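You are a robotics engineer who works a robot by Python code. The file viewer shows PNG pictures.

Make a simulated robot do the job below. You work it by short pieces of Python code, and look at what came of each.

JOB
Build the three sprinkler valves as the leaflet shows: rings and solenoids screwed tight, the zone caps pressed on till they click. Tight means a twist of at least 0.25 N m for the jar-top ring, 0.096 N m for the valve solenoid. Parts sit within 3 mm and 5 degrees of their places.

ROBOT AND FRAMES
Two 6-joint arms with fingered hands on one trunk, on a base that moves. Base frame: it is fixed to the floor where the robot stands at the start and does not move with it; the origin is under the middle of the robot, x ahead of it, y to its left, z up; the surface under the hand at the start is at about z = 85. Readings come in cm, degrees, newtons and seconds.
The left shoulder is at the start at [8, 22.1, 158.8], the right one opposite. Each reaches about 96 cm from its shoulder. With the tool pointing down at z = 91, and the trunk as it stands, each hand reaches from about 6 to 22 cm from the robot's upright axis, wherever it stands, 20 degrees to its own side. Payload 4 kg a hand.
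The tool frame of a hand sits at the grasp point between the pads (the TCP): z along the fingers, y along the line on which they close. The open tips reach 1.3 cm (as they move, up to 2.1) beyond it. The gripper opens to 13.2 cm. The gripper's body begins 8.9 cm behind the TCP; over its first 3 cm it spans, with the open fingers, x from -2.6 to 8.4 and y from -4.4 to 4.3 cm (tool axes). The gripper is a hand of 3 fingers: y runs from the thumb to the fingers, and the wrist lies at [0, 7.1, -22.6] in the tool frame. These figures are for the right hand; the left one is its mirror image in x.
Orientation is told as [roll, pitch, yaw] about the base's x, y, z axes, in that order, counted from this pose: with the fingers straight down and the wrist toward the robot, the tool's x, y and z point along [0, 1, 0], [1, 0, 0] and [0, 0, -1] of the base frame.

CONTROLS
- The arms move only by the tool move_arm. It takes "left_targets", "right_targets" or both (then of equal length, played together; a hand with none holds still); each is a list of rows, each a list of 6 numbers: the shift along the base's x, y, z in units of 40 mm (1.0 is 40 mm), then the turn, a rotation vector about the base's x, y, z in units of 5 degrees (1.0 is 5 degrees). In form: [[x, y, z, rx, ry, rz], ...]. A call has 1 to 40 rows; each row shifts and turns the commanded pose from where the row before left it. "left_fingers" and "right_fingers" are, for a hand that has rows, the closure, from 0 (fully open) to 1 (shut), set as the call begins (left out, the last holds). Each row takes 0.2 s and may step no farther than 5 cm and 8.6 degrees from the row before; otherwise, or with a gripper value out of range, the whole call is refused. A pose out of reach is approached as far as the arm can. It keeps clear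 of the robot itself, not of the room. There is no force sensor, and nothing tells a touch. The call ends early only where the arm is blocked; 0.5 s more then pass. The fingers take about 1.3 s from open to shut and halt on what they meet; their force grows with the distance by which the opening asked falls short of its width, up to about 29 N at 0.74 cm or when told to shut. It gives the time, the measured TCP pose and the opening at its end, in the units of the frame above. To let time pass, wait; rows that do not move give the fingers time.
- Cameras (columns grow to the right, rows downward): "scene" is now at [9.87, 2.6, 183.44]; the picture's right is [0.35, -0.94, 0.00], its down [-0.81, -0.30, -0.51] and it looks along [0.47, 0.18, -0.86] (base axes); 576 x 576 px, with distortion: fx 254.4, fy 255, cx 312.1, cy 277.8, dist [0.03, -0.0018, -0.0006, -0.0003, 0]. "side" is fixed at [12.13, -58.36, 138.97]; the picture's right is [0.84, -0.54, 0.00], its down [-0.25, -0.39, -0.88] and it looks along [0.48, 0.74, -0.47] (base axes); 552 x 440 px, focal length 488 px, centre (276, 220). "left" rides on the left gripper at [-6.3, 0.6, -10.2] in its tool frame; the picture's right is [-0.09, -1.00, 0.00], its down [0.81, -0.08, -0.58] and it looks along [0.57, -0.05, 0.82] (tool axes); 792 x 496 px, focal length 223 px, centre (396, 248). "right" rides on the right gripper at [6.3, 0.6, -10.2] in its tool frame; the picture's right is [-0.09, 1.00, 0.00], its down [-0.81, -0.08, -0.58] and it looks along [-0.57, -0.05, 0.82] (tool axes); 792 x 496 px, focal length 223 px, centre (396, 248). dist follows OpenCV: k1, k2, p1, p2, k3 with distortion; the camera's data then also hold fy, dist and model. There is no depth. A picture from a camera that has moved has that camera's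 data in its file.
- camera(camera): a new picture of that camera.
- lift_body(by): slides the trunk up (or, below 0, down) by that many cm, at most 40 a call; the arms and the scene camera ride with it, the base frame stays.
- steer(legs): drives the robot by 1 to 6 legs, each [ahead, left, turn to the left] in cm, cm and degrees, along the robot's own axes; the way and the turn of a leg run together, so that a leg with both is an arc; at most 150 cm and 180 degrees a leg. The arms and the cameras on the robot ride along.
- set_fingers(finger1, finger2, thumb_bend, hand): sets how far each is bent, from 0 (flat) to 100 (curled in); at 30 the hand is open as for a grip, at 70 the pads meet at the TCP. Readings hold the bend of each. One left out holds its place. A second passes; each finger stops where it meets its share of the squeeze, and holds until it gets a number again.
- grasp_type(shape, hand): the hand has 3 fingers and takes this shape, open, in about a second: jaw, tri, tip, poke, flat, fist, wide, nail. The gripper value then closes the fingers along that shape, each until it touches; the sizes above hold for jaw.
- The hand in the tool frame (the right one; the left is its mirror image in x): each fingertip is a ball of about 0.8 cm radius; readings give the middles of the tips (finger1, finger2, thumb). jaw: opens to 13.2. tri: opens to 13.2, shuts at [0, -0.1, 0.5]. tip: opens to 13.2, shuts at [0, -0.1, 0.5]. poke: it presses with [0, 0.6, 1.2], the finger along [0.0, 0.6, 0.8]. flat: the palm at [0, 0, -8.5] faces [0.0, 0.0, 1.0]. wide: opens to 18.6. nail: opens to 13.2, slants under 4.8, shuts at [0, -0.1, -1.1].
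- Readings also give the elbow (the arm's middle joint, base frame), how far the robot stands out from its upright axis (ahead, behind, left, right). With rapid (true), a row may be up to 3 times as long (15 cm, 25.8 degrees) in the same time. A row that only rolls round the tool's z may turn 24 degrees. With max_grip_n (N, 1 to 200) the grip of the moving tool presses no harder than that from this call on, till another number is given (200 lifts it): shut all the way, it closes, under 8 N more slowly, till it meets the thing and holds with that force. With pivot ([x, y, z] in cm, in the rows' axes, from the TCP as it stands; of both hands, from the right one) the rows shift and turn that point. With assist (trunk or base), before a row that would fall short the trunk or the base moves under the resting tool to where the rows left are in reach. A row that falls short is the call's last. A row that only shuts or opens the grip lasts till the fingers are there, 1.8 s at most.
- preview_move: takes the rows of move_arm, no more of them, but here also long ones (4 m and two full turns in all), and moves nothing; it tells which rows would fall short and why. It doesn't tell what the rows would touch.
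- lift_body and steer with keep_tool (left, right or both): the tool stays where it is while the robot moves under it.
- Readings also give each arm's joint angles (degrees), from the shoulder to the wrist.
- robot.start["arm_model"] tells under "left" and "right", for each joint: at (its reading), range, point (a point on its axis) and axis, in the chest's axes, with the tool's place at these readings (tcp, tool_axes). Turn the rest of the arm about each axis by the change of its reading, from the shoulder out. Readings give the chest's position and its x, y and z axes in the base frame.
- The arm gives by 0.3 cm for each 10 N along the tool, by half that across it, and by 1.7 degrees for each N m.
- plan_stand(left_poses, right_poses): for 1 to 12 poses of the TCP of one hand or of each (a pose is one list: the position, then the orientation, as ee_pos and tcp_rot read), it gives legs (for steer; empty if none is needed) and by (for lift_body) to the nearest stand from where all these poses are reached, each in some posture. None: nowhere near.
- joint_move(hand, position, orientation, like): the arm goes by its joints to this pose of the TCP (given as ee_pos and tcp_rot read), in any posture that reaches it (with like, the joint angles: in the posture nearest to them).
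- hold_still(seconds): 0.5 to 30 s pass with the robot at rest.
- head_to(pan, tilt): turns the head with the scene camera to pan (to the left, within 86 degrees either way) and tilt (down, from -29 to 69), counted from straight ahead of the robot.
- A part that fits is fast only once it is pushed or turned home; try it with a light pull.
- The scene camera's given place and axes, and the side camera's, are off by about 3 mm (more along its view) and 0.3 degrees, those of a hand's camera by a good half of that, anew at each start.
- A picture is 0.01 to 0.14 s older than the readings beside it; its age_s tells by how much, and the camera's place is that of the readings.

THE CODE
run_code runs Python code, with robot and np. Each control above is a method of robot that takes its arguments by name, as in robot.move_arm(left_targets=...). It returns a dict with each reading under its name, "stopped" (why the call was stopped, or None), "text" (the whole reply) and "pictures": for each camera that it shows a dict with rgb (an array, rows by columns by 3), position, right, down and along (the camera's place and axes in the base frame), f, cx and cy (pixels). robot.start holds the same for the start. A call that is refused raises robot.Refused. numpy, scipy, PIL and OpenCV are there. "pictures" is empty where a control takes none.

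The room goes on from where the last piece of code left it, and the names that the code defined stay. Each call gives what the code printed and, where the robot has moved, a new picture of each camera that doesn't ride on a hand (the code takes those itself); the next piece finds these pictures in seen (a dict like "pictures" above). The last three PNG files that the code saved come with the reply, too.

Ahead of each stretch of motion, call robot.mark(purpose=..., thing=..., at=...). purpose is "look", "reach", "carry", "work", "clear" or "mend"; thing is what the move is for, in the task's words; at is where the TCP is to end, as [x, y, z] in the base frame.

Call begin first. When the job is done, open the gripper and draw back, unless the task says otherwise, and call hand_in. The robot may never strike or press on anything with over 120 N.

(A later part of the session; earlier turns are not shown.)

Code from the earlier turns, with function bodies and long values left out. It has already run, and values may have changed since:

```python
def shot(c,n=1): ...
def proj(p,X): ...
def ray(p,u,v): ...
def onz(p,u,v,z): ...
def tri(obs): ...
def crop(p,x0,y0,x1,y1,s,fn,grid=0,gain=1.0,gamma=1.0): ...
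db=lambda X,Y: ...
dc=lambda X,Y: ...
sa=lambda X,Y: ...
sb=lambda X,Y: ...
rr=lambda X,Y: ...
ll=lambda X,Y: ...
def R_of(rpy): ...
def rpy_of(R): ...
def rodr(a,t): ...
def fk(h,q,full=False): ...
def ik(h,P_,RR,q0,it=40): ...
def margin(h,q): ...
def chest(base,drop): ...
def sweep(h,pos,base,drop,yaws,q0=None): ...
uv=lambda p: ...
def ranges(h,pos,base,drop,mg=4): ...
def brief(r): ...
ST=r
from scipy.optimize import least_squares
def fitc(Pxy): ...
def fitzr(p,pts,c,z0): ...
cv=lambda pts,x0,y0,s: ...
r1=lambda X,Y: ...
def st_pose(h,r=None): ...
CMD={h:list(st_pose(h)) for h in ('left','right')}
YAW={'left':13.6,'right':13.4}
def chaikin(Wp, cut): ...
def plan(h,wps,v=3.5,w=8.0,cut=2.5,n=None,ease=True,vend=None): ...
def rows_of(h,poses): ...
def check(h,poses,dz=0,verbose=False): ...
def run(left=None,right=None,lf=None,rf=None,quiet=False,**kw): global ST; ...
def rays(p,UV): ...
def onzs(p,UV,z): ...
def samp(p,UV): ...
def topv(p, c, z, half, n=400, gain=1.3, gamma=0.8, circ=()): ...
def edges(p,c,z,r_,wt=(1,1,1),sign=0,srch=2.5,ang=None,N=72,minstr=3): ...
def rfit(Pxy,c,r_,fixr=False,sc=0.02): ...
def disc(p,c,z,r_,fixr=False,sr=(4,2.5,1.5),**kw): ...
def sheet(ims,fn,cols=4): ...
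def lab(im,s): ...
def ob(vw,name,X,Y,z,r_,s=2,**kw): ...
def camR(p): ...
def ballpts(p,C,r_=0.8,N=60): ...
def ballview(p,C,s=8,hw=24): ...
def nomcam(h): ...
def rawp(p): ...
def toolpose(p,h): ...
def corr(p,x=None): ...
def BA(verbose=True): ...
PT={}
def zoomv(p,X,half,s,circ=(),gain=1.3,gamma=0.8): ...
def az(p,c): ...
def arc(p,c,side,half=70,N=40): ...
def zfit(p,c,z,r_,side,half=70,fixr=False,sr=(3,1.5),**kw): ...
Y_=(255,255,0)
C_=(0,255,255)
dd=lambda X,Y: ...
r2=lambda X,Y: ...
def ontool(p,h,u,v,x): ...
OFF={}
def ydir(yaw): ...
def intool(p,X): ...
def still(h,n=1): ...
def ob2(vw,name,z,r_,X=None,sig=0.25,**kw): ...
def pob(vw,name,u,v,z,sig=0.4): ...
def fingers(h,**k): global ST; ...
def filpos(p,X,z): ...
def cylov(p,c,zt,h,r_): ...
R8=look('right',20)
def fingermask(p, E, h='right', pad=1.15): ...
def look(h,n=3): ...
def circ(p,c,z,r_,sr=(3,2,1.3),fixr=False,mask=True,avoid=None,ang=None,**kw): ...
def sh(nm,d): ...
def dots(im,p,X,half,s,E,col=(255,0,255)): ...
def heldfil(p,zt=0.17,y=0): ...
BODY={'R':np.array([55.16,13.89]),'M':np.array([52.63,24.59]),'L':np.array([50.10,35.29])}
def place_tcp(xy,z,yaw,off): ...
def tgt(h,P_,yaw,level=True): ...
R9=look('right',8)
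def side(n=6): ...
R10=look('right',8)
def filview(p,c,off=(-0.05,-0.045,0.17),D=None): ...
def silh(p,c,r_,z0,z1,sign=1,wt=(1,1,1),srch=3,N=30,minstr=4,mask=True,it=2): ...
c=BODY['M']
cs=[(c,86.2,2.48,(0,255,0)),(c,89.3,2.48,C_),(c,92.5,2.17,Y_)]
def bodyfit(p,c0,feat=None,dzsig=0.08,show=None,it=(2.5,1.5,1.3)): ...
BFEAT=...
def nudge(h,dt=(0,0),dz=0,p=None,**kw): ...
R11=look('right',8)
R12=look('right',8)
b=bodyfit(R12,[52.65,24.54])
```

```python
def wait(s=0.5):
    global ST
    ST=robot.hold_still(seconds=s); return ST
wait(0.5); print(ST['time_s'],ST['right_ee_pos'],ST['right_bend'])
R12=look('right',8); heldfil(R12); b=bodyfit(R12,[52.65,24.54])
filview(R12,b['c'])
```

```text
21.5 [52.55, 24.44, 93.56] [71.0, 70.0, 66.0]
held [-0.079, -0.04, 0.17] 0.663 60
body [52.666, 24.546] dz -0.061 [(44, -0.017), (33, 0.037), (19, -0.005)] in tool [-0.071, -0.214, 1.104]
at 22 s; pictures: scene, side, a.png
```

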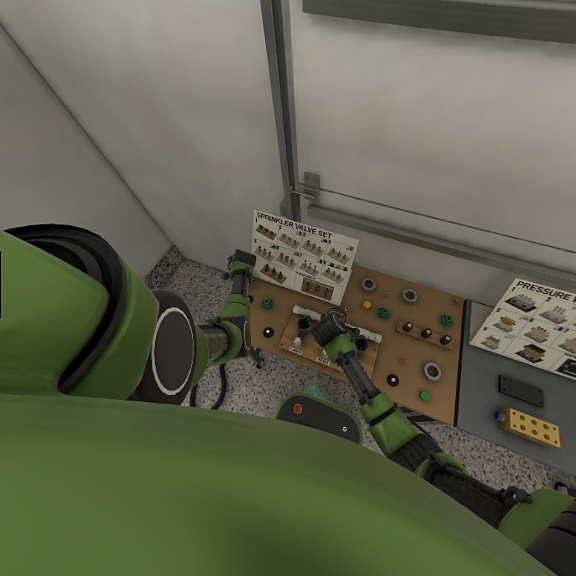

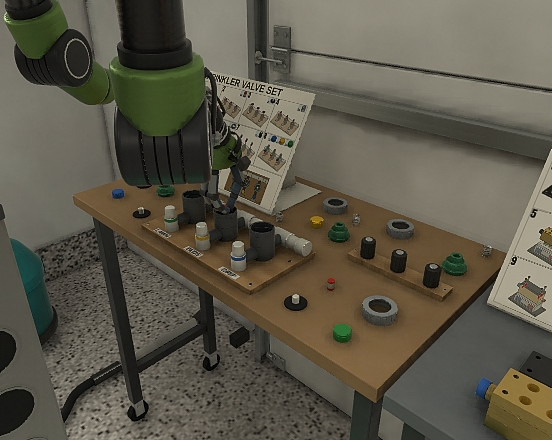

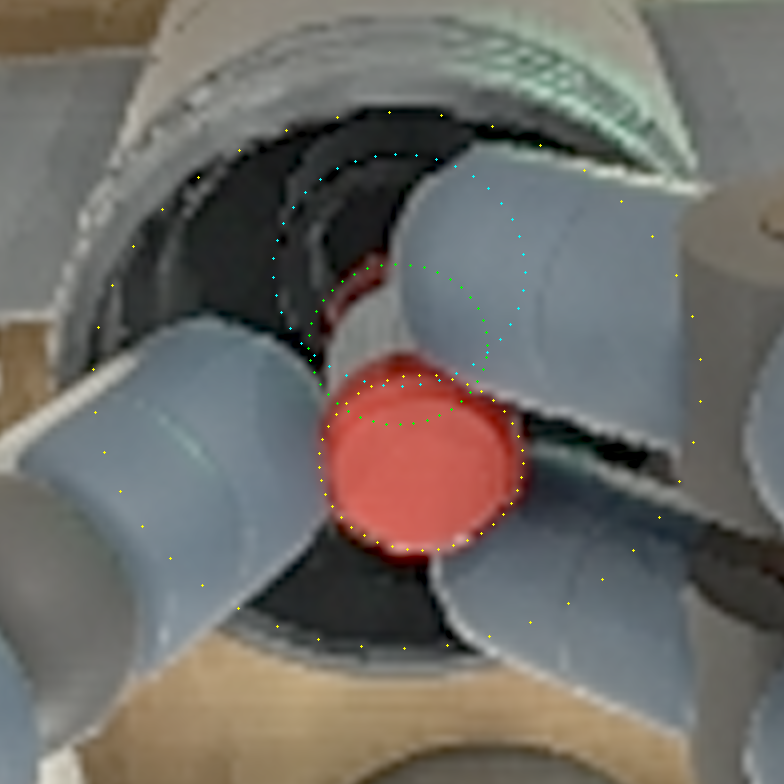

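```python
def nudge(h,dt=(0,0),dz=0,settle=2,v=0.6,**kw):
    R=CMD[h][1]; d=R@np.array([dt[0],dt[1],0]); d[2]=dz; e=rpy_of(R)
    ps=plan(h,[(*(CMD[h][0]+d),YAW[h],e[0],e[1])],v=v)
    return run(**{h:ps+[ps[-1]]*settle},**kw)
nudge('right',(-0.03,-0.11),0.0)
R12=look('right',8); heldfil(R12); b=bodyfit(R12,[52.65,24.54])
filview(R12,b['c'])
```

```text
t=22.2 right at [52.74 24.52 93.68] rot [0.1, 0.0, -166.8] err [-0.21 -0.08  0.22] [-0.35  0.24  0.2 ] w=0.63 q=[-49.3, -0.8, 0.0, 89.0, -33.2, -63.9, -121.8] chest z 158.89
held [-0.076, -0.046, 0.17] 0.658 60
body [52.6, 24.555] dz 0.069 [(41, -0.014), (35, 0.032), (17, 0.003)] in tool [-0.037, 0.022, 1.162]
at 22 s; pictures: scene, side, a.png
```

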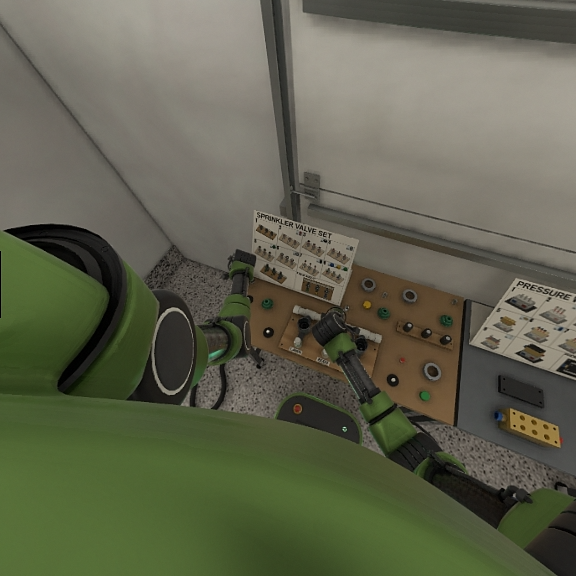

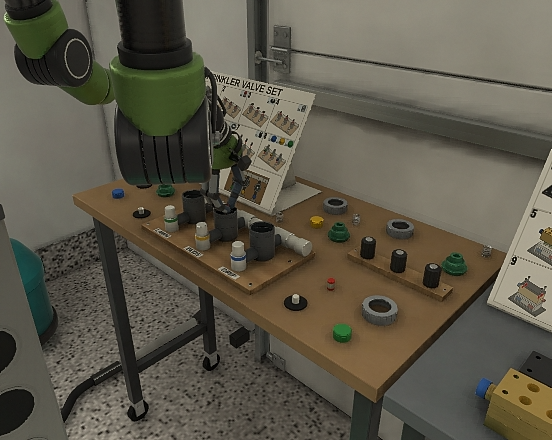

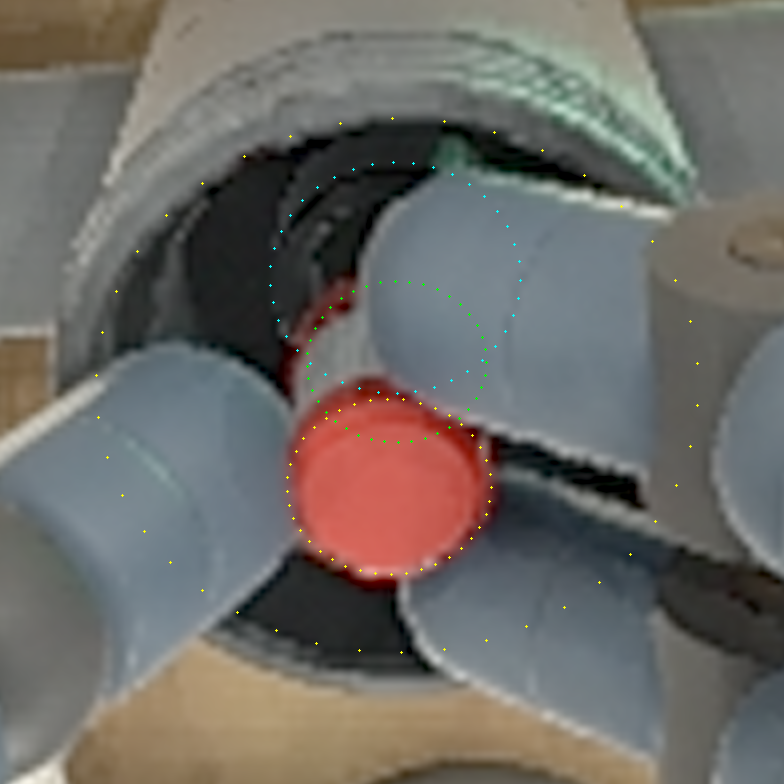

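```python
nudge('right',(0.0,0.11),0.0,settle=3)
R12=look('right',8); heldfil(R12); b=bodyfit(R12,[52.65,24.54])
filview(R12,b['c'])
```

```text
t=23.1 right at [52.64 24.44 93.59] rot [0.1, 0.0, -166.8] err [-0.2  -0.14  0.13] [-0.35  0.24  0.2 ] w=0.63 q=[-49.4, -0.9, 0.0, 88.9, -33.3, -63.9, -121.7] chest z 158.89
held [-0.075, -0.051, 0.17] 0.663 60
body [52.71, 24.572] dz -0.034 [(44, -0.008), (26, 0.028), (18, 0.002)] in tool [-0.008, -0.042, 1.064]
at 23 s; pictures: scene, side, a.png
```

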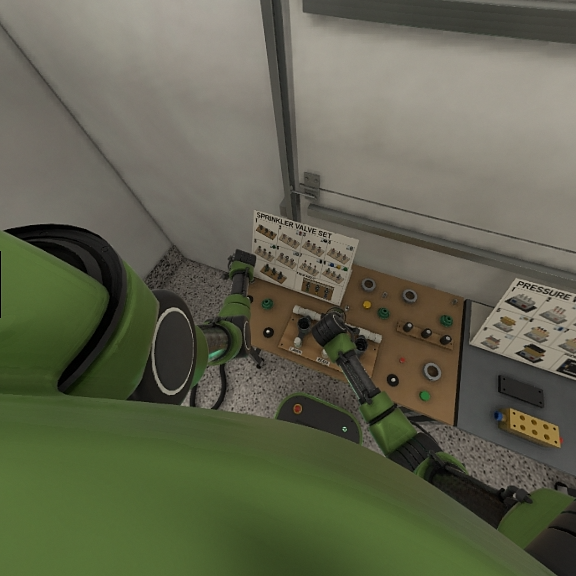

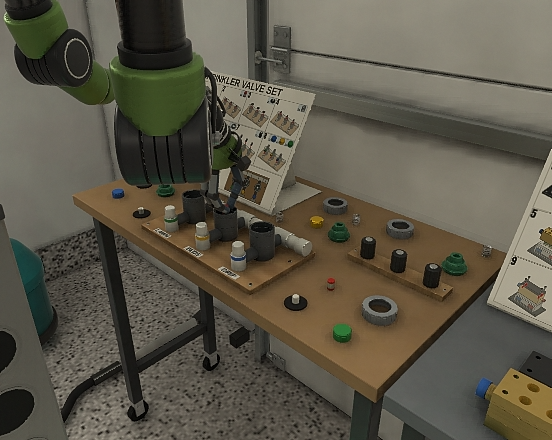

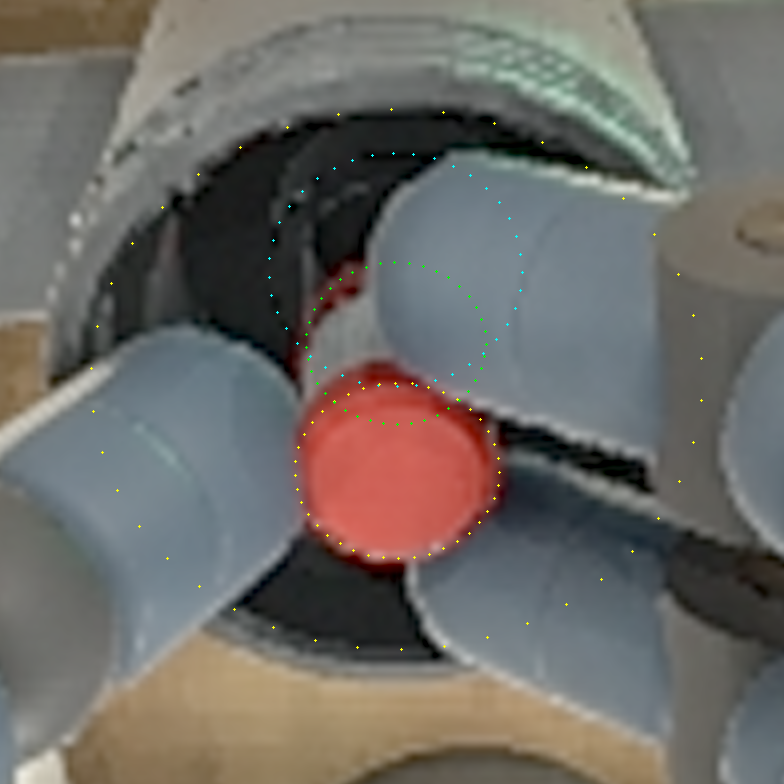

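```python
robot.mark(purpose='clear',thing='filter screen',at=R12['tcp'].tolist())
fingers('right',finger1=66.5,finger2=66)
R13=look('right',8); b=bodyfit(R13,[52.65,24.54])
def seatview(p,c,fn='a.png'):
    X=np.array([*c,91.5]); sheet([zoomv(p,X,49,8,[(c,92.5,2.17,Y_),(c,90.3,1.03,C_),(c,91.2,0.69,(0,255,0))],gain=2,gamma=0.6)],fn,1)
seatview(R13,b['c'])
```

```text
t=24.4 right bend [70.0, 70.0, 65.0] tips [[1.1, 0.91, 0.53], [-1.21, 0.97, 0.49], [0.01, -1.6, 0.43]] w=1.19 stopped=None
body [52.735, 24.558] dz -0.026 [(41, -0.013), (39, 0.03), (21, 0.001)] in tool [0.012, -0.052, 1.068]
at 24 s; pictures: scene, side, a.png
```

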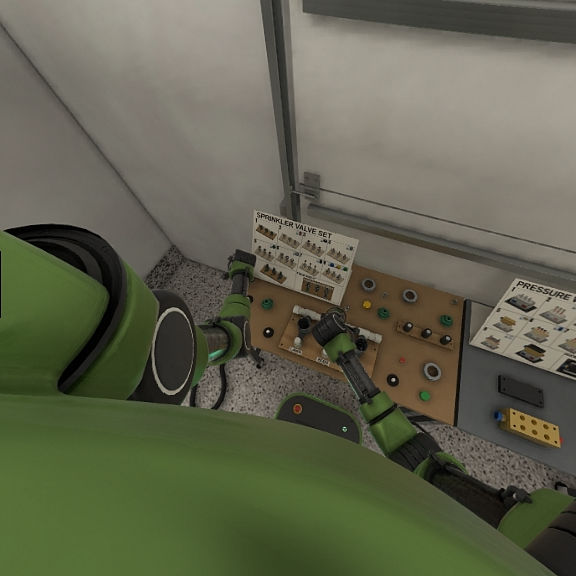

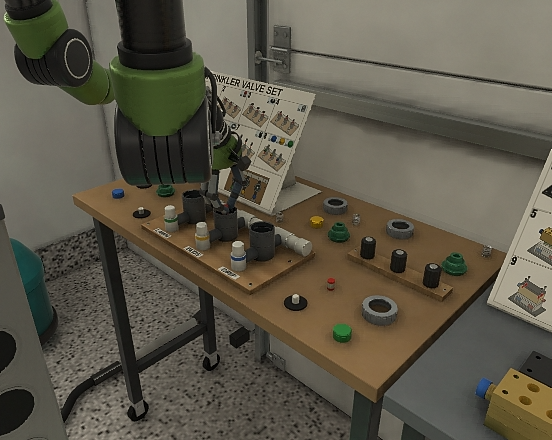

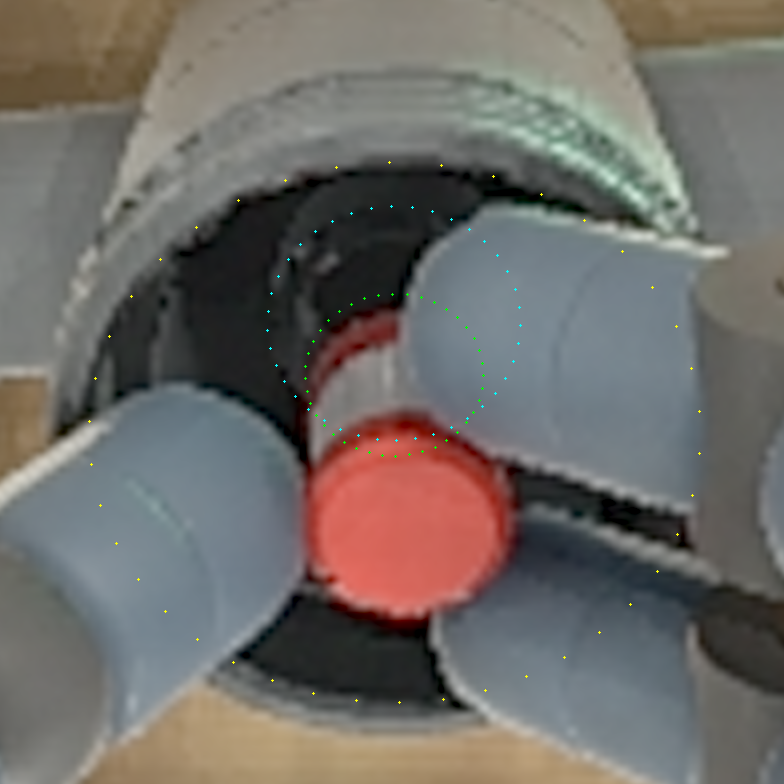

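```python
fingers('right',finger1=65,finger2=65)
R13=look('right',8); b=bodyfit(R13,[52.65,24.54]); seatview(R13,b['c'])
```

```text
t=25.3 right bend [70.0, 70.0, 65.0] tips [[1.15, 0.93, 0.44], [-1.21, 0.97, 0.49], [0.01, -1.6, 0.43]] w=1.25 stopped=None
body [52.737, 24.567] dz -0.028 [(42, -0.007), (38, 0.037), (20, 0.001)] in tool [0.014, -0.055, 1.07]
at 25 s; pictures: scene, side, a.png
```

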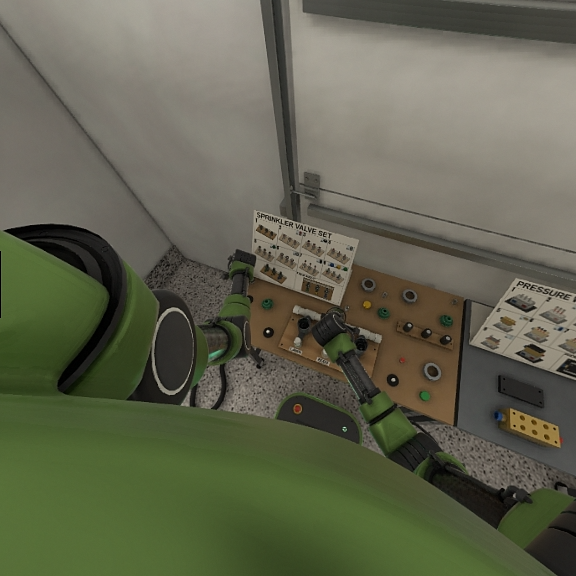

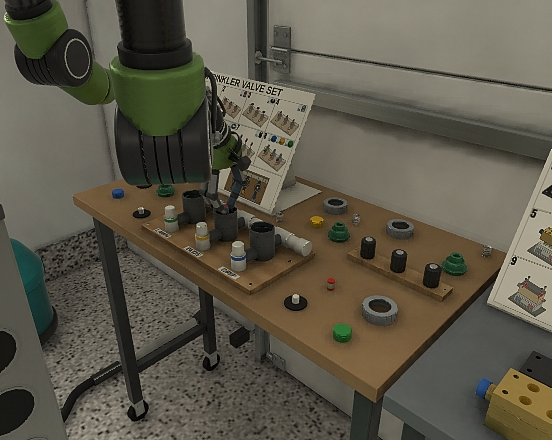

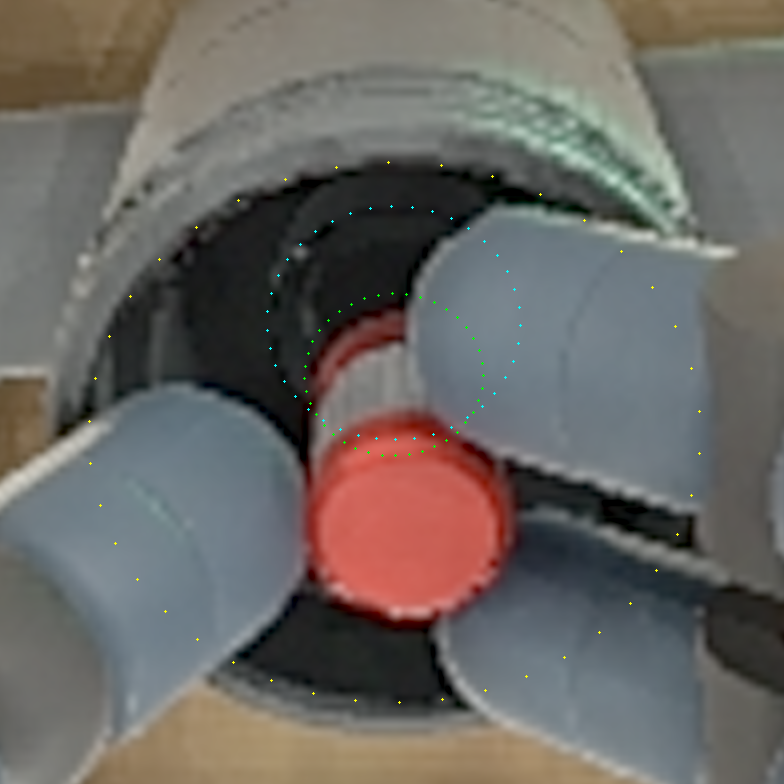

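```python
fingers('right',finger1=60,finger2=60)
R13=look('right',8); b=bodyfit(R13,[52.65,24.54]); seatview(R13,b['c'])
print(ST['text'][:900])
```

```text
t=26.3 right bend [70.0, 69.0, 65.0] tips [[1.15, 0.93, 0.44], [-1.21, 0.97, 0.49], [0.01, -1.6, 0.43]] w=1.26 stopped=None
body [52.722, 24.559] dz -0.029 [(42, -0.014), (32, 0.034), (20, 0.001)] in tool [0.008, -0.041, 1.07]
time_s: 26.3
left_ee_pos: [53.95, 68.51, 86.8]
left_tcp_rot: [0.1, 0.0, -106.7]
left_gripper_width: 0.77
left_shape: fingers
left_bend: [70.0, 69.0, 68.0]
left_fingertips: [[-1.18, 0.81, 0.54], [1.17, 0.88, 0.5], [-0.05, -1.21, 0.41]]
left_joint angles: [27.5, 14.2, 0.0, 58.4, -31.1, -41.6, -129.9]
left_elbow: [28.23, 40.87, 123.31]
right_ee_pos: [52.65, 24.45, 93.61]
right_tcp_rot: [0.1, 0.0, -166.8]
right_gripper_width: 1.26
right_shape: fingers
right_bend: [70.0, 69.0, 65.0]
right_fingertips: [[1.15, 0.93, 0.44], [-1.21, 0.97, 0.49], [0.01, -1.6, 0.43]]
right_joint angles: [-49.4, -0.9, 0.0, 89.0, -33.3, -63.9, -121.7]
right_elbow: [30.06, -7.36, 121.07]
trunk travel left (down, up): [-84.0, 0.0]
robot x, y, heading: [15.64, 8.69, 13.7]
stands out: [55.1, 29.0, 54.3, 32.0]
chest position: [15.87, 9.32, 158.89]
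chest axes: [[0.972, 0.2348, -0.0019], [-0.2348, 0.972, -0.0011], [0.0016,
at 26 s; pictures: scene, side, a.png
```

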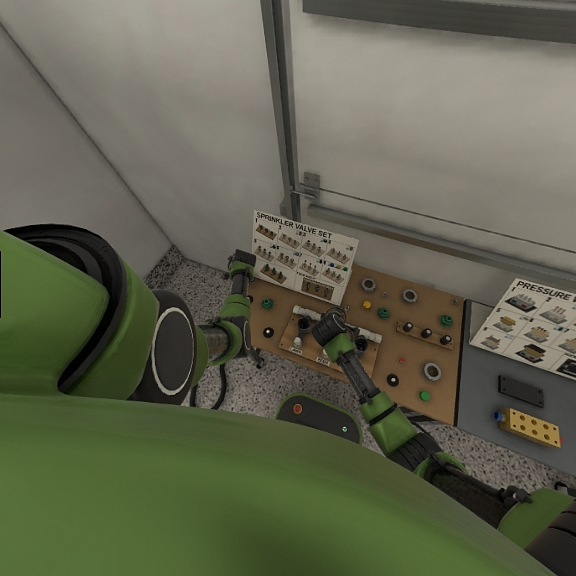

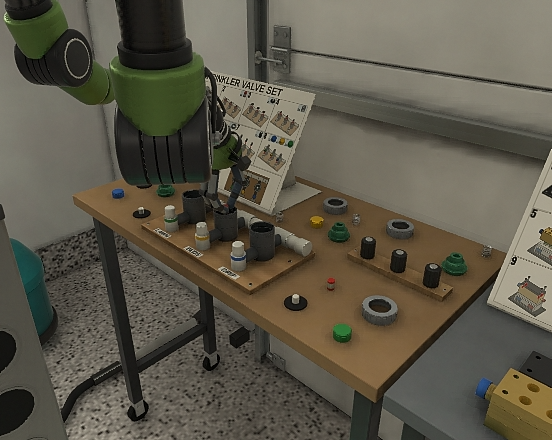

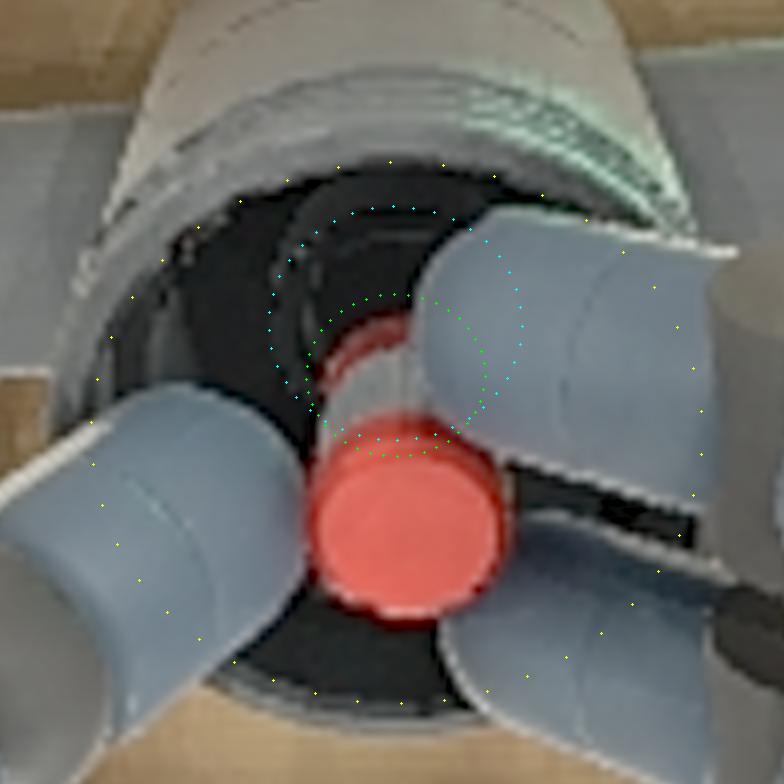

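```python
run(right=still('right',2),rf=0.86)
print(ST['right_bend'],ST['right_fingertips'])
R13=look('right',8); b=bodyfit(R13,[52.65,24.54]); seatview(R13,b['c'])
```

```text
t=28.0 right at [52.58 24.42 93.72] rot [0.1, 0.0, -166.8] err [-0.26 -0.16  0.26] [-0.35  0.24  0.2 ] w=1.76 q=[-49.4, -0.9, 0.0, 89.0, -33.2, -63.9, -121.8] chest z 158.89
[68.0, 68.0, 64.0] [[1.23, 1.18, 0.52], [-1.24, 1.17, 0.3], [-0.06, -1.8, 0.33]]
body [52.689, 24.597] dz 0.075 [(40, -0.0), (30, -0.0), (22, 0.008)] in tool [0.001, -0.001, 1.166]
at 28 s; pictures: scene, side, a.png
```

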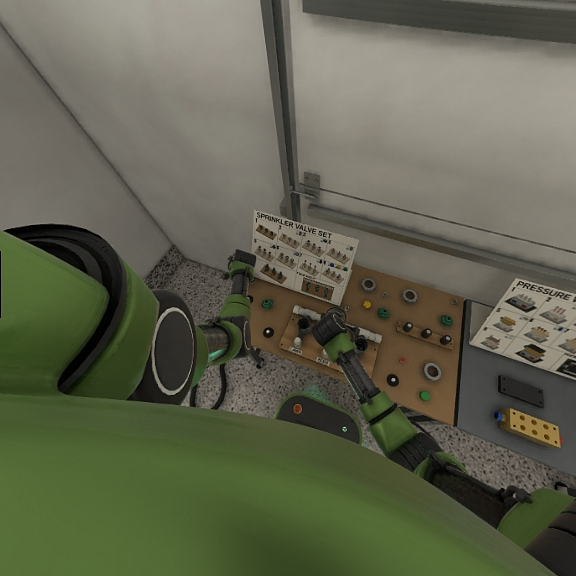

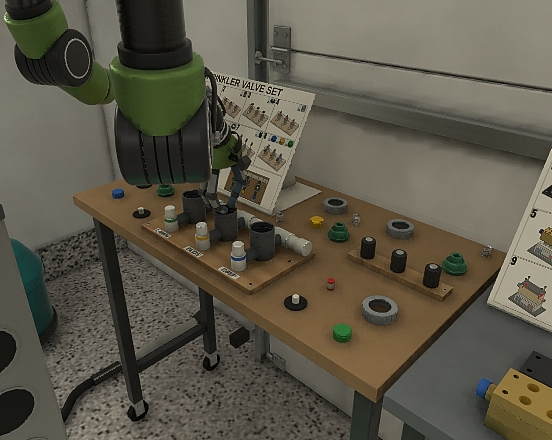

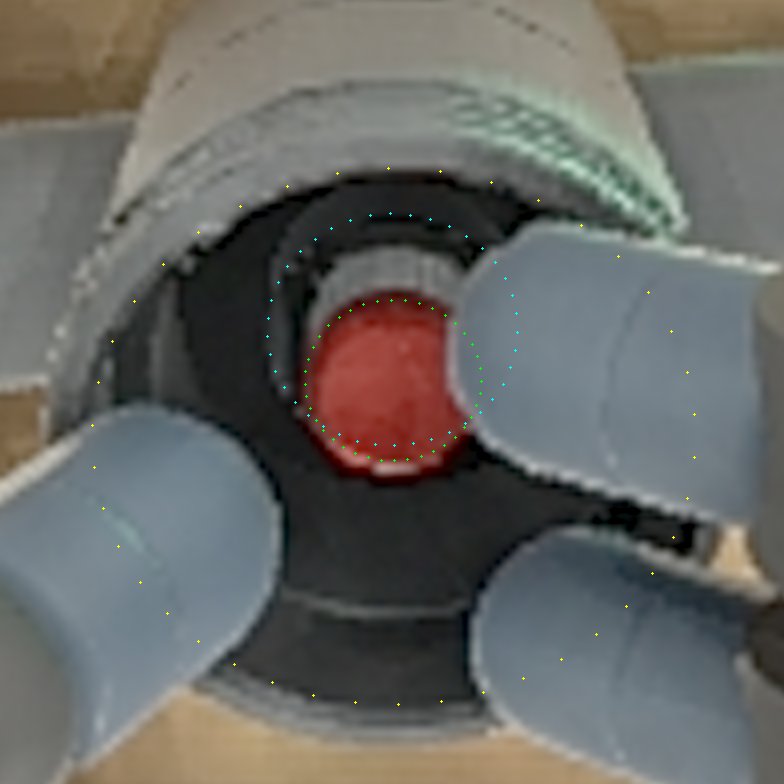

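```python
def seatz(p,c,r_=0.69,z=91.3):
    d=disc(p,c,z,r_,sign=-1,wt=(1,-1,0),sr=(3,2,1.2),minstr=1.5,ang=arc(p,c,'far',100,60))
    return zfit(p,np.array(c),z,r_,'far',80,fixr=True,sign=-1,wt=(1,-1,0),minstr=1.5),d['c']-c,d['r']
print('seated top',seatz(R13,b['c']),'dz',b['dz'])
OFF['right']=np.array([-0.2,-0.05,0.18]); 
yw=160; gR=np.array([*PT['fil1'][:2],87.03])-0.2*ydir(yw)
p0=CMD['right'][0]
pr=plan('right',[(p0[0],p0[1],97.5,192),tgt('right',gR+[-0.5,1.5,9],yw+5),tgt('right',gR+[0,0,3.5],yw),tgt('right',gR,yw)],v=3.2,cut=3)
print(check('right',pr),len(pr))
robot.mark(purpose='reach',thing='filter screen',at=gR.tolist())
run(left=still('left'),right=pr,lf=0.85,rf=0.82)
print(ST['left_bend'],ST['left_fingertips'],ST['right_bend'],ST['right_fingertips'])
R14=look('right');L14=look('left')
dR=filpos(R14,PT['fil1'],86.88); dL=filpos(L14,[54.1,68.2],86.9)
sheet([zoomv(R14,R14['tcp'],40,9,cylov(R14,dR['c'],86.88,1.8,0.68)),zoomv(L14,L14['tcp'],40,9,cylov(L14,dL['c'],86.9,1.8,0.68))],'a.png',2)
```

```text
seated top ((np.float64(91.398), 0.69, 37, 0.015), array([-0.01,  0.14]), np.float64(0.6148808476931776)) dz 0.07539472949625334
((np.float64(41.5), 7, array([ -21.,  -14.,  106.,  -30.,  -64., -129.])), array([ -10.,  -12.,   87.,  -35.,  -50., -120.])) 13
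t=31.2 left at [53.94 68.47 86.83] rot [0.1, 0.0, -106.7] err [-0.12 -0.04  0.14] [-0.03 -0.1  -0.2 ] w=2.03 q=[27.5, 14.3, 0.0, 58.4, -31.1, -41.6, -129.9] chest z 158.68
t=31.2 right at [61.22 -1.61 87.13] rot [-0.3, 0.0, 160.3] err [ 0.02 -0.14  0.28] [-0.04  0.04  0.3 ] w=2.37 q=[-9.6, -12.7, 0.0, 89.4, -34.4, -50.4, -120.9] chest z 158.68
[64.0, 64.0, 64.0] [[-1.2, 1.84, 0.48], [1.18, 1.8, 0.48], [0.04, -1.89, 0.36]] [63.0, 63.0, 63.0] [[1.23, 2.03, 0.46], [-1.22, 2.03, 0.45], [-0.01, -2.0, 0.42]]
filter [60.69 -1.44] 0.696 61 in tool [-0.01  0.44  0.25]
filter [53.86 67.69] 0.717 59 in tool [0.   0.87 0.04]
at 31 s; pictures: scene, side, a.png
```

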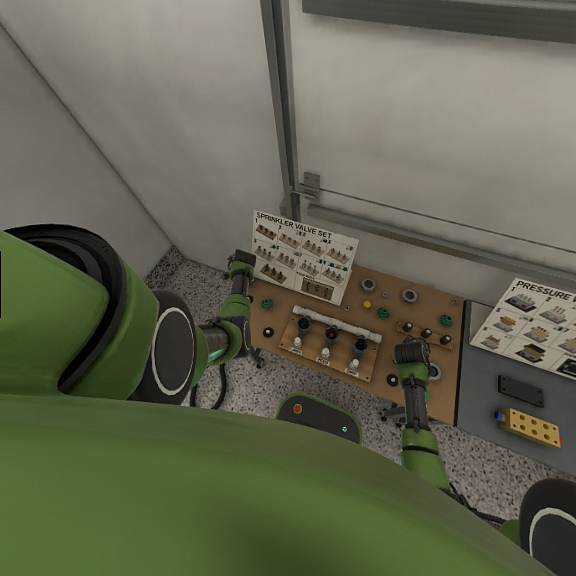

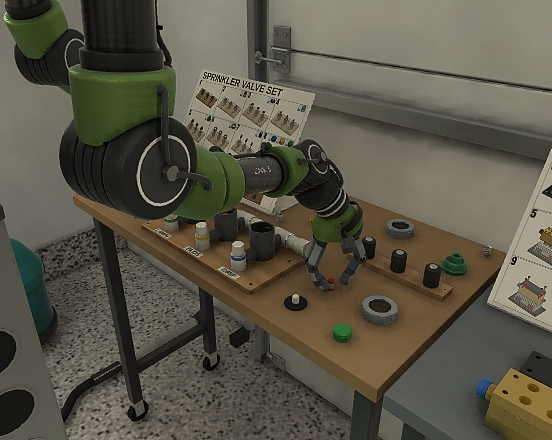

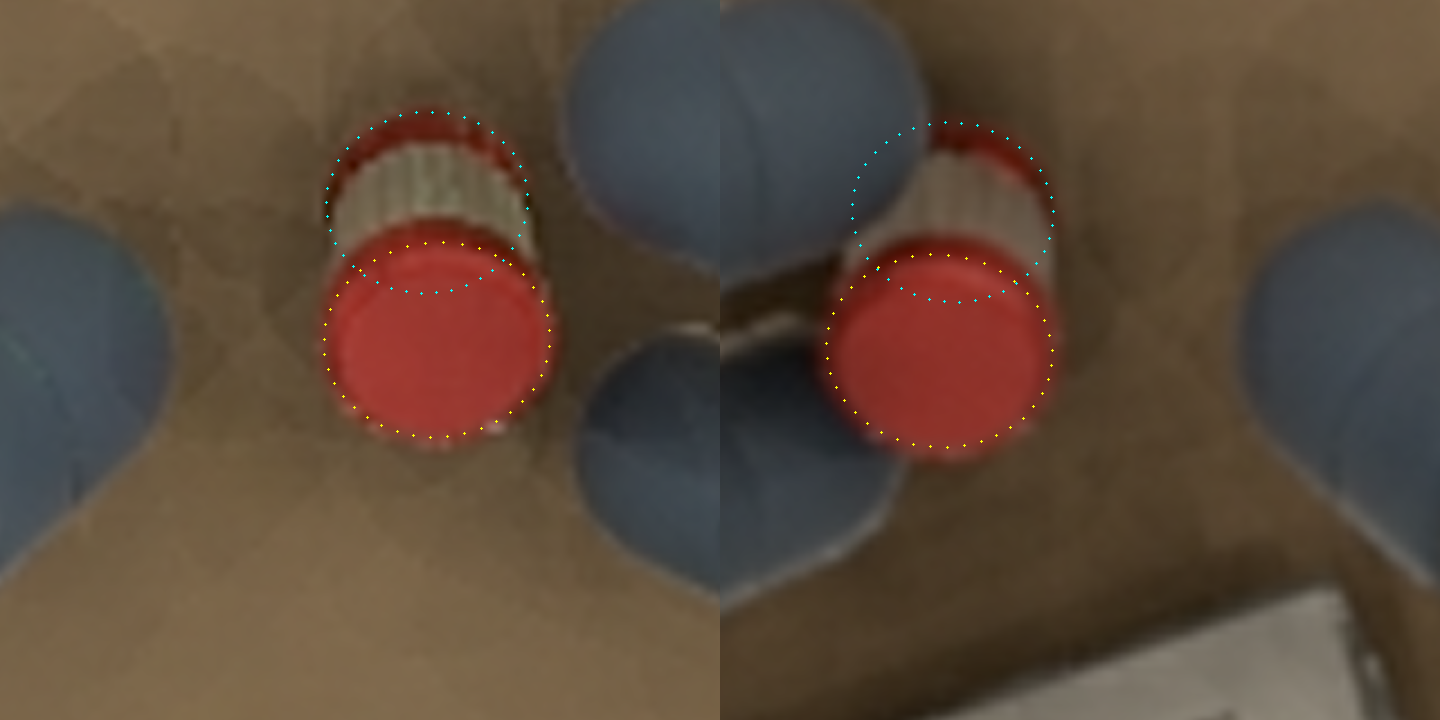

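```python
def npose(h,dt=(0,0),dz=0):
    R=CMD[h][1]; d=R@np.array([dt[0],dt[1],0]); d[2]=dz; e=rpy_of(R); return (*(CMD[h][0]+d),YAW[h],e[0],e[1])
robot.mark(purpose='reach',thing='filter screens',at=gR.tolist())
pl=plan('left',[npose('left',(0,0.67),0.0)],n=2); pr=plan('right',[npose('right',(0,0.24),-0.1)],n=2)
run(pl+[pl[-1]],pr,quiet=True)
run(still('left'),still('right'),lf=1,rf=1,max_grip_n=2)
print(ST['left_bend'],ST['left_fingertips'],ST['right_bend'],ST['right_fingertips'])
R15=look('right');L15=look('left')
dR=filpos(R15,PT['fil1'],86.88); dL=filpos(L15,[53.86,67.7],86.9)
sheet([zoomv(R15,R15['tcp'],40,9,cylov(R15,dR['c'],86.88,1.8,0.68)),zoomv(L15,L15['tcp'],40,9,cylov(L15,dL['c'],86.9,1.8,0.68))],'a.png',2)
```

```text
t=33.7 left at [53.86 67.9  87.02] rot [0.1, 0.0, -106.7] err [-0.01  0.03  0.33] [-0.03 -0.1  -0.2 ] w=0.48 q=[27.0, 13.2, 0.0, 60.0, -31.1, -42.2, -129.7] chest z 158.68
t=33.7 right at [60.93 -1.64 86.89] rot [-0.3, 0.0, 160.3] err [-0.04 -0.25  0.14] [-0.04  0.04  0.3 ] w=0.56 q=[-9.9, -12.8, 0.0, 89.2, -34.6, -50.3, -120.3] chest z 158.68
[69.0, 68.0, 68.0] [[-1.17, 1.0, 0.57], [1.15, 1.03, 0.5], [0.02, -1.2, 0.37]] [68.0, 67.0, 69.0] [[1.18, 1.2, 0.51], [-1.15, 1.32, 0.56], [-0.02, -0.99, 0.38]]
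filter [60.26 -1.38] 0.789 41 in tool [0.04 0.64 0.07]
filter [53.83 67.41] 0.721 72 in tool [0.03 0.32 0.12]
at 34 s; pictures: scene, side, a.png
```

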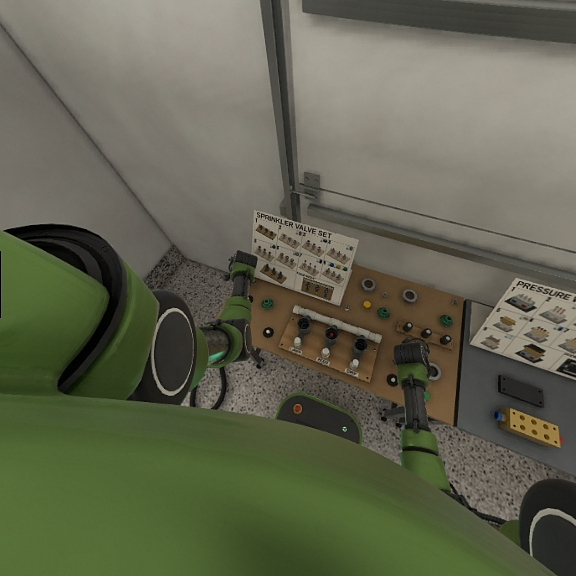

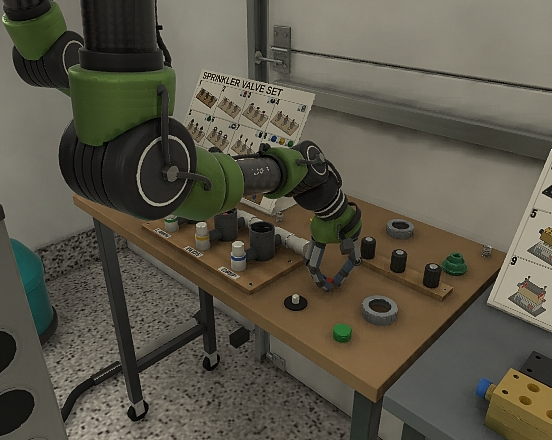

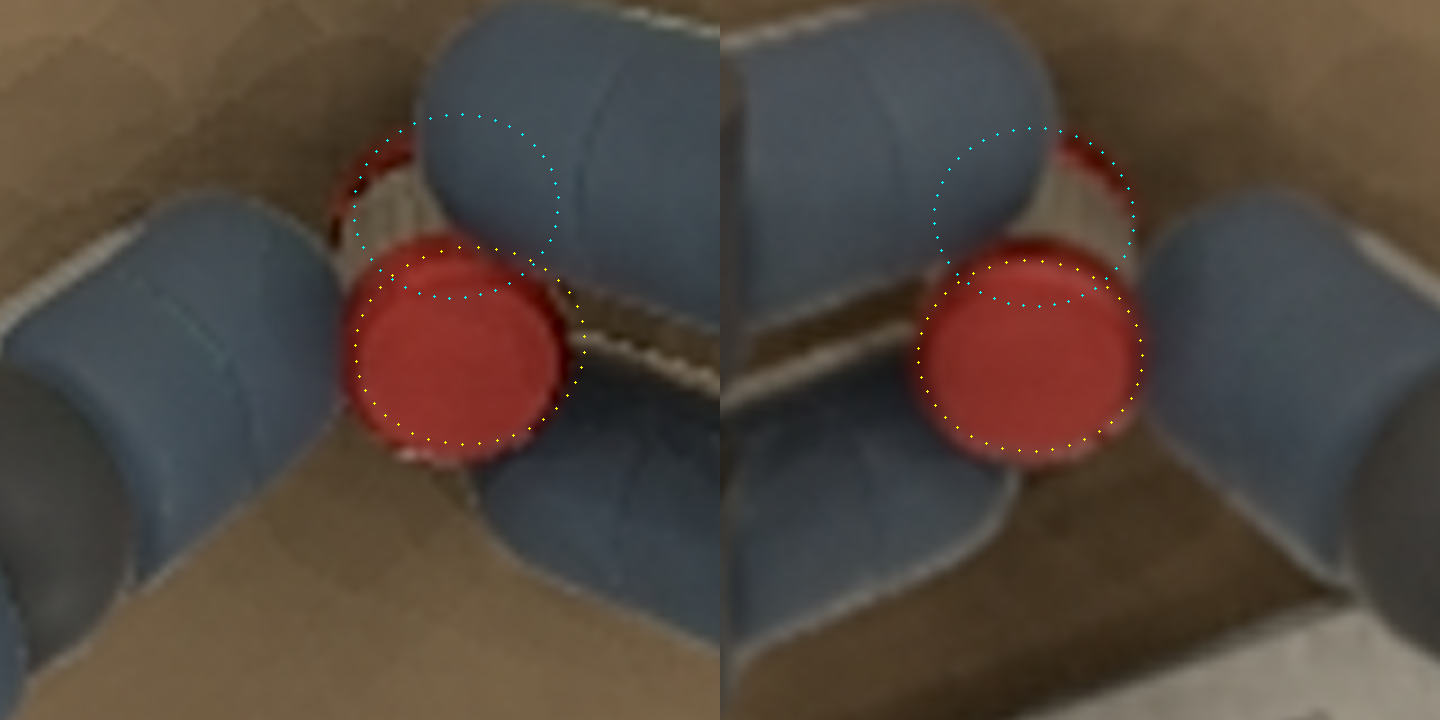

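```python
BODY={'R':np.array([55.20,13.86]),'M':np.array([52.68,24.56]),'L':np.array([50.16,35.26])}
def heldfil(p,zt=0.17,y=0.3):
    X=p['tcp']+p['Rt']@[0,y,zt]
    d=disc(p,X,X[2],0.69,fixr=True,sign=-1,wt=(1,-1,0),sr=(4,2,1.2),minstr=1.5,ang=arc(p,X,'far',110,70)); t=intool(p,[*d['c'],X[2]]); print('held',t.round(3).tolist(),round(d['r'],3),d['n']); return t,d
tR,_=heldfil(R15,0.1,0.45); tL,_=heldfil(L15,0.12,0.3)
yR,yL=190,-151.5
gR=place_tcp(BODY['R'],94.7,yR,(0,tR[1]-0.03)); gL=place_tcp(BODY['L'],94.7,yL,(0,tL[1]))
OFF['right']=np.array([-0.17,-0.13,0.2]); OFF['left']=np.array([0.03,0.03,0.25])
p0=CMD['right'][0]; q0=CMD['left'][0]
pl=plan('left',[(q0[0]-0.5,q0[1]-0.5,94,-108),(50,48,97.5,-135),tgt('left',gL+[0,0,2.8],yL),tgt('left',gL,yL)],v=3.2,cut=3)
pr=plan('right',[(p0[0],p0[1],96,163),tgt('right',gR+[0,0,3],yR),tgt('right',gR,yR)],v=3.2,cut=4,n=len(pl))
print(check('left',pl),check('right',pr),len(pl))
robot.mark(purpose='carry',thing='filter screens',at=gR.tolist())
run(pl,pr)
R16=look('right',6);L16=look('left',6)
tR,_=heldfil(R16,0.1,0.45); tL,_=heldfil(L16,0.12,0.3)
bR=bodyfit(R16,BODY['R'],it=(4,2.5,1.5,1.3)); bL=bodyfit(L16,BODY['L'],it=(4,2.5,1.5,1.3))
def filim(p,b,t):
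    c=b['c']; X=np.array([*c,92.3]); fc=p['tcp']+p['Rt']@t; dz=b['dz']
    return dots(zoomv(p,X,49,8,[(c,92.5+dz,2.17,Y_),(c,90.3+dz,1.03,C_),(fc,fc[2],0.69,Y_),(fc,fc[2]-1.8,0.68,(0,255,0))],gain=2,gamma=0.6),p,X,49,8,b['E'])
sheet([filim(R16,bR,tR),filim(L16,bL,tL)],'a.png',2)
```

```text
held [-0.067, 0.551, 0.1] 0.69 61
held [0.081, 0.322, 0.12] 0.69 70
((np.float64(19.9), 8, array([   9.,  -13.,  107.,  -18.,  -57., -152.])), array([ -14.,  -18.,  106.,  -23.,  -54., -143.])) ((np.float64(37.2), 12, array([ -35.,  -11.,  104.,  -27.,  -63., -135.])), array([ -36.,  -10.,  100.,  -28.,  -60., -133.])) 15
t=37.3 left at [50.31 35.12 94.58] rot [0.2, 0.3, -151.5] err [-0.1  -0.26  0.13] [-0.06 -0.4  -0.  ] w=0.47 q=[-15.3, -18.6, 0.0, 106.9, -23.4, -54.5, -141.9] chest z 158.69
t=37.3 right at [55.63 14.17 94.62] rot [0.0, -0.4, -170.0] err [-0.25  0.09  0.12] [-0.12  0.47  0.  ] w=0.63 q=[-35.7, -11.1, 0.0, 100.7, -27.8, -60.1, -133.0] chest z 158.69
held [-0.087, 0.552, 0.101] 0.69 70
held [0.113, 0.328, 0.12] 0.69 70
body [55.183, 13.854] dz -0.004 [(44, -0.015), (42, 0.036), (9, 0.02)] in tool [0.203, 0.45, 2.038]
body [50.209, 35.049] dz 0.106 [(42, -0.01), (47, 0.018), (6, 0.033)] in tool [-0.226, 0.17, 2.134]
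at 37 s; pictures: scene, side, a.png
```

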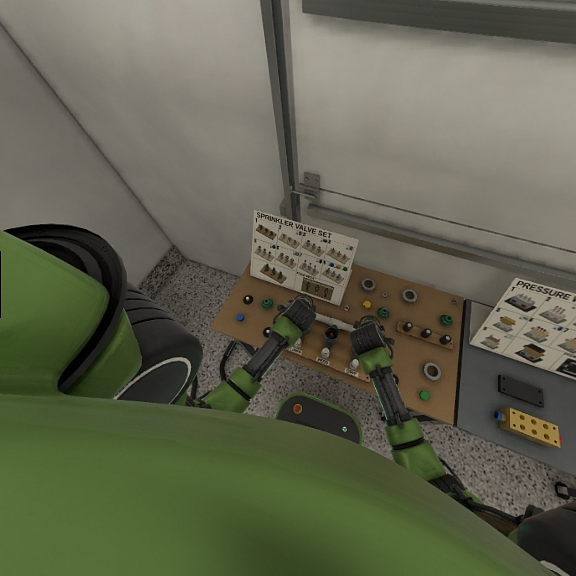

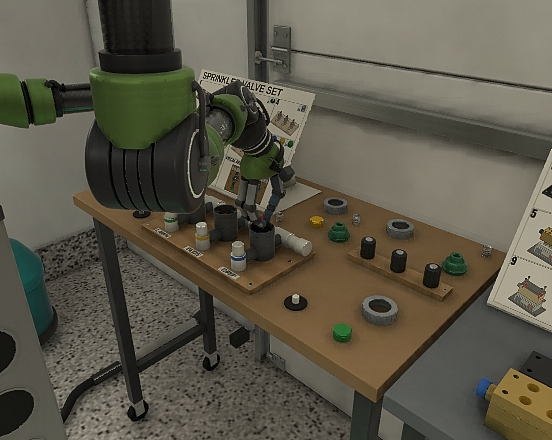

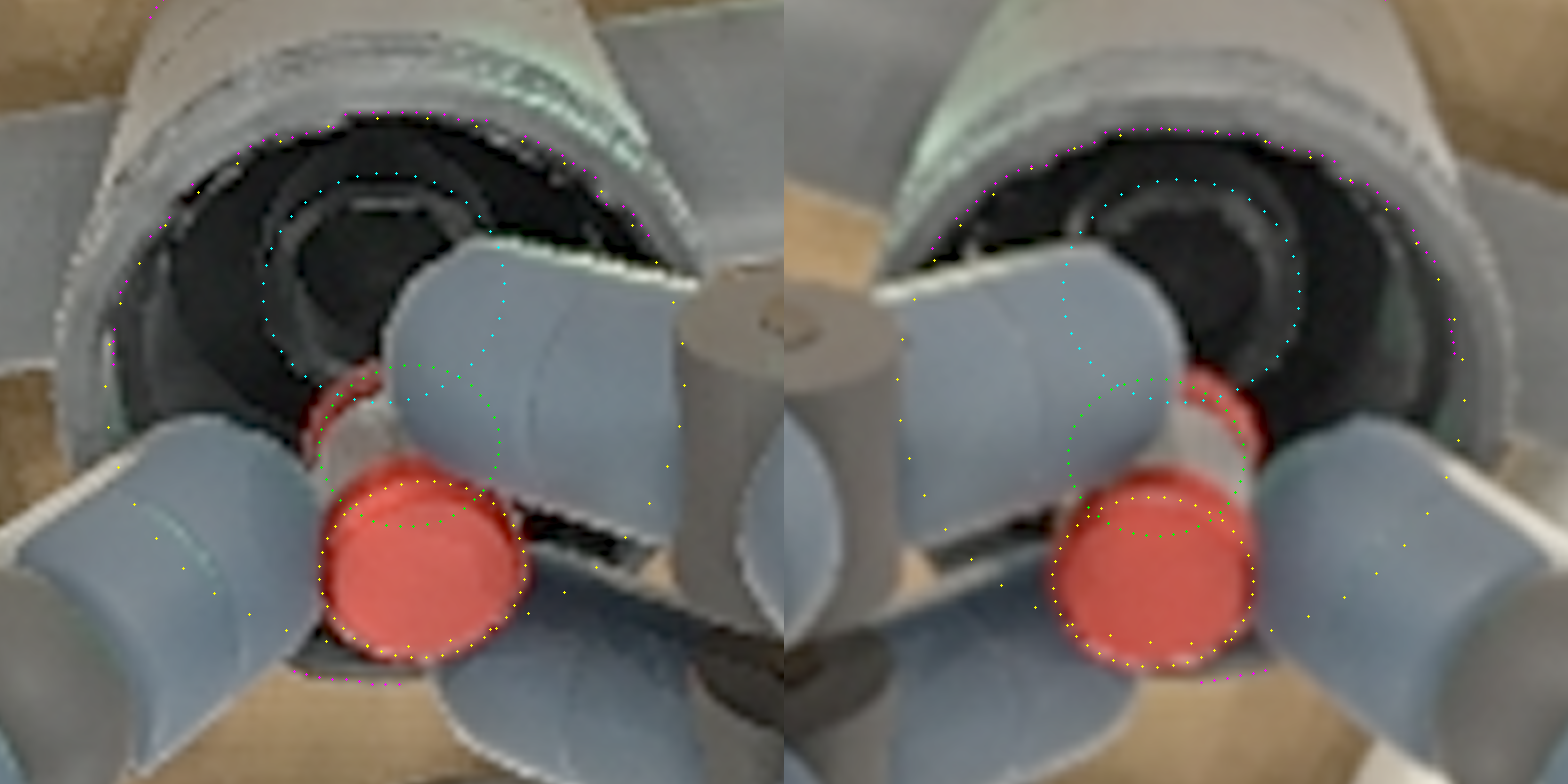

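```python
robot.mark(purpose='carry',thing='filter screens',at=[*gR[:2].tolist(),93.7])
pl=plan('left',[npose('left',(-0.27,-0.03),-0.95)],n=3); pr=plan('right',[npose('right',(0.22,0.02),-0.87)],n=3)
run(pl+[pl[-1]]*2,pr,quiet=True)
def both_fil():
    global R16,L16,tR,tL,bR,bL
    R16=look('right',6);L16=look('left',6)
    tR,_=heldfil(R16,0.1,0.5); tL,_=heldfil(L16,0.12,0.3)
    bR=bodyfit(R16,BODY['R']); bL=bodyfit(L16,BODY['L']+[0.05,-0.2])
    sheet([filim(R16,bR,tR),filim(L16,bL,tL)],'a.png',2)
both_fil()
```

```text
held [-0.101, 0.531, 0.1] 0.69 70
held [0.114, 0.319, 0.12] 0.69 70
body [55.175, 13.767] dz -0.008 [(44, -0.012), (35, 0.035), (17, 0.007)] in tool [0.022, 0.462, 1.23]
body [50.282, 35.169] dz 0.041 [(43, -0.013), (31, 0.03), (19, 0.003)] in tool [0.182, 0.233, 1.25]
at 39 s; pictures: scene, side, a.png
```

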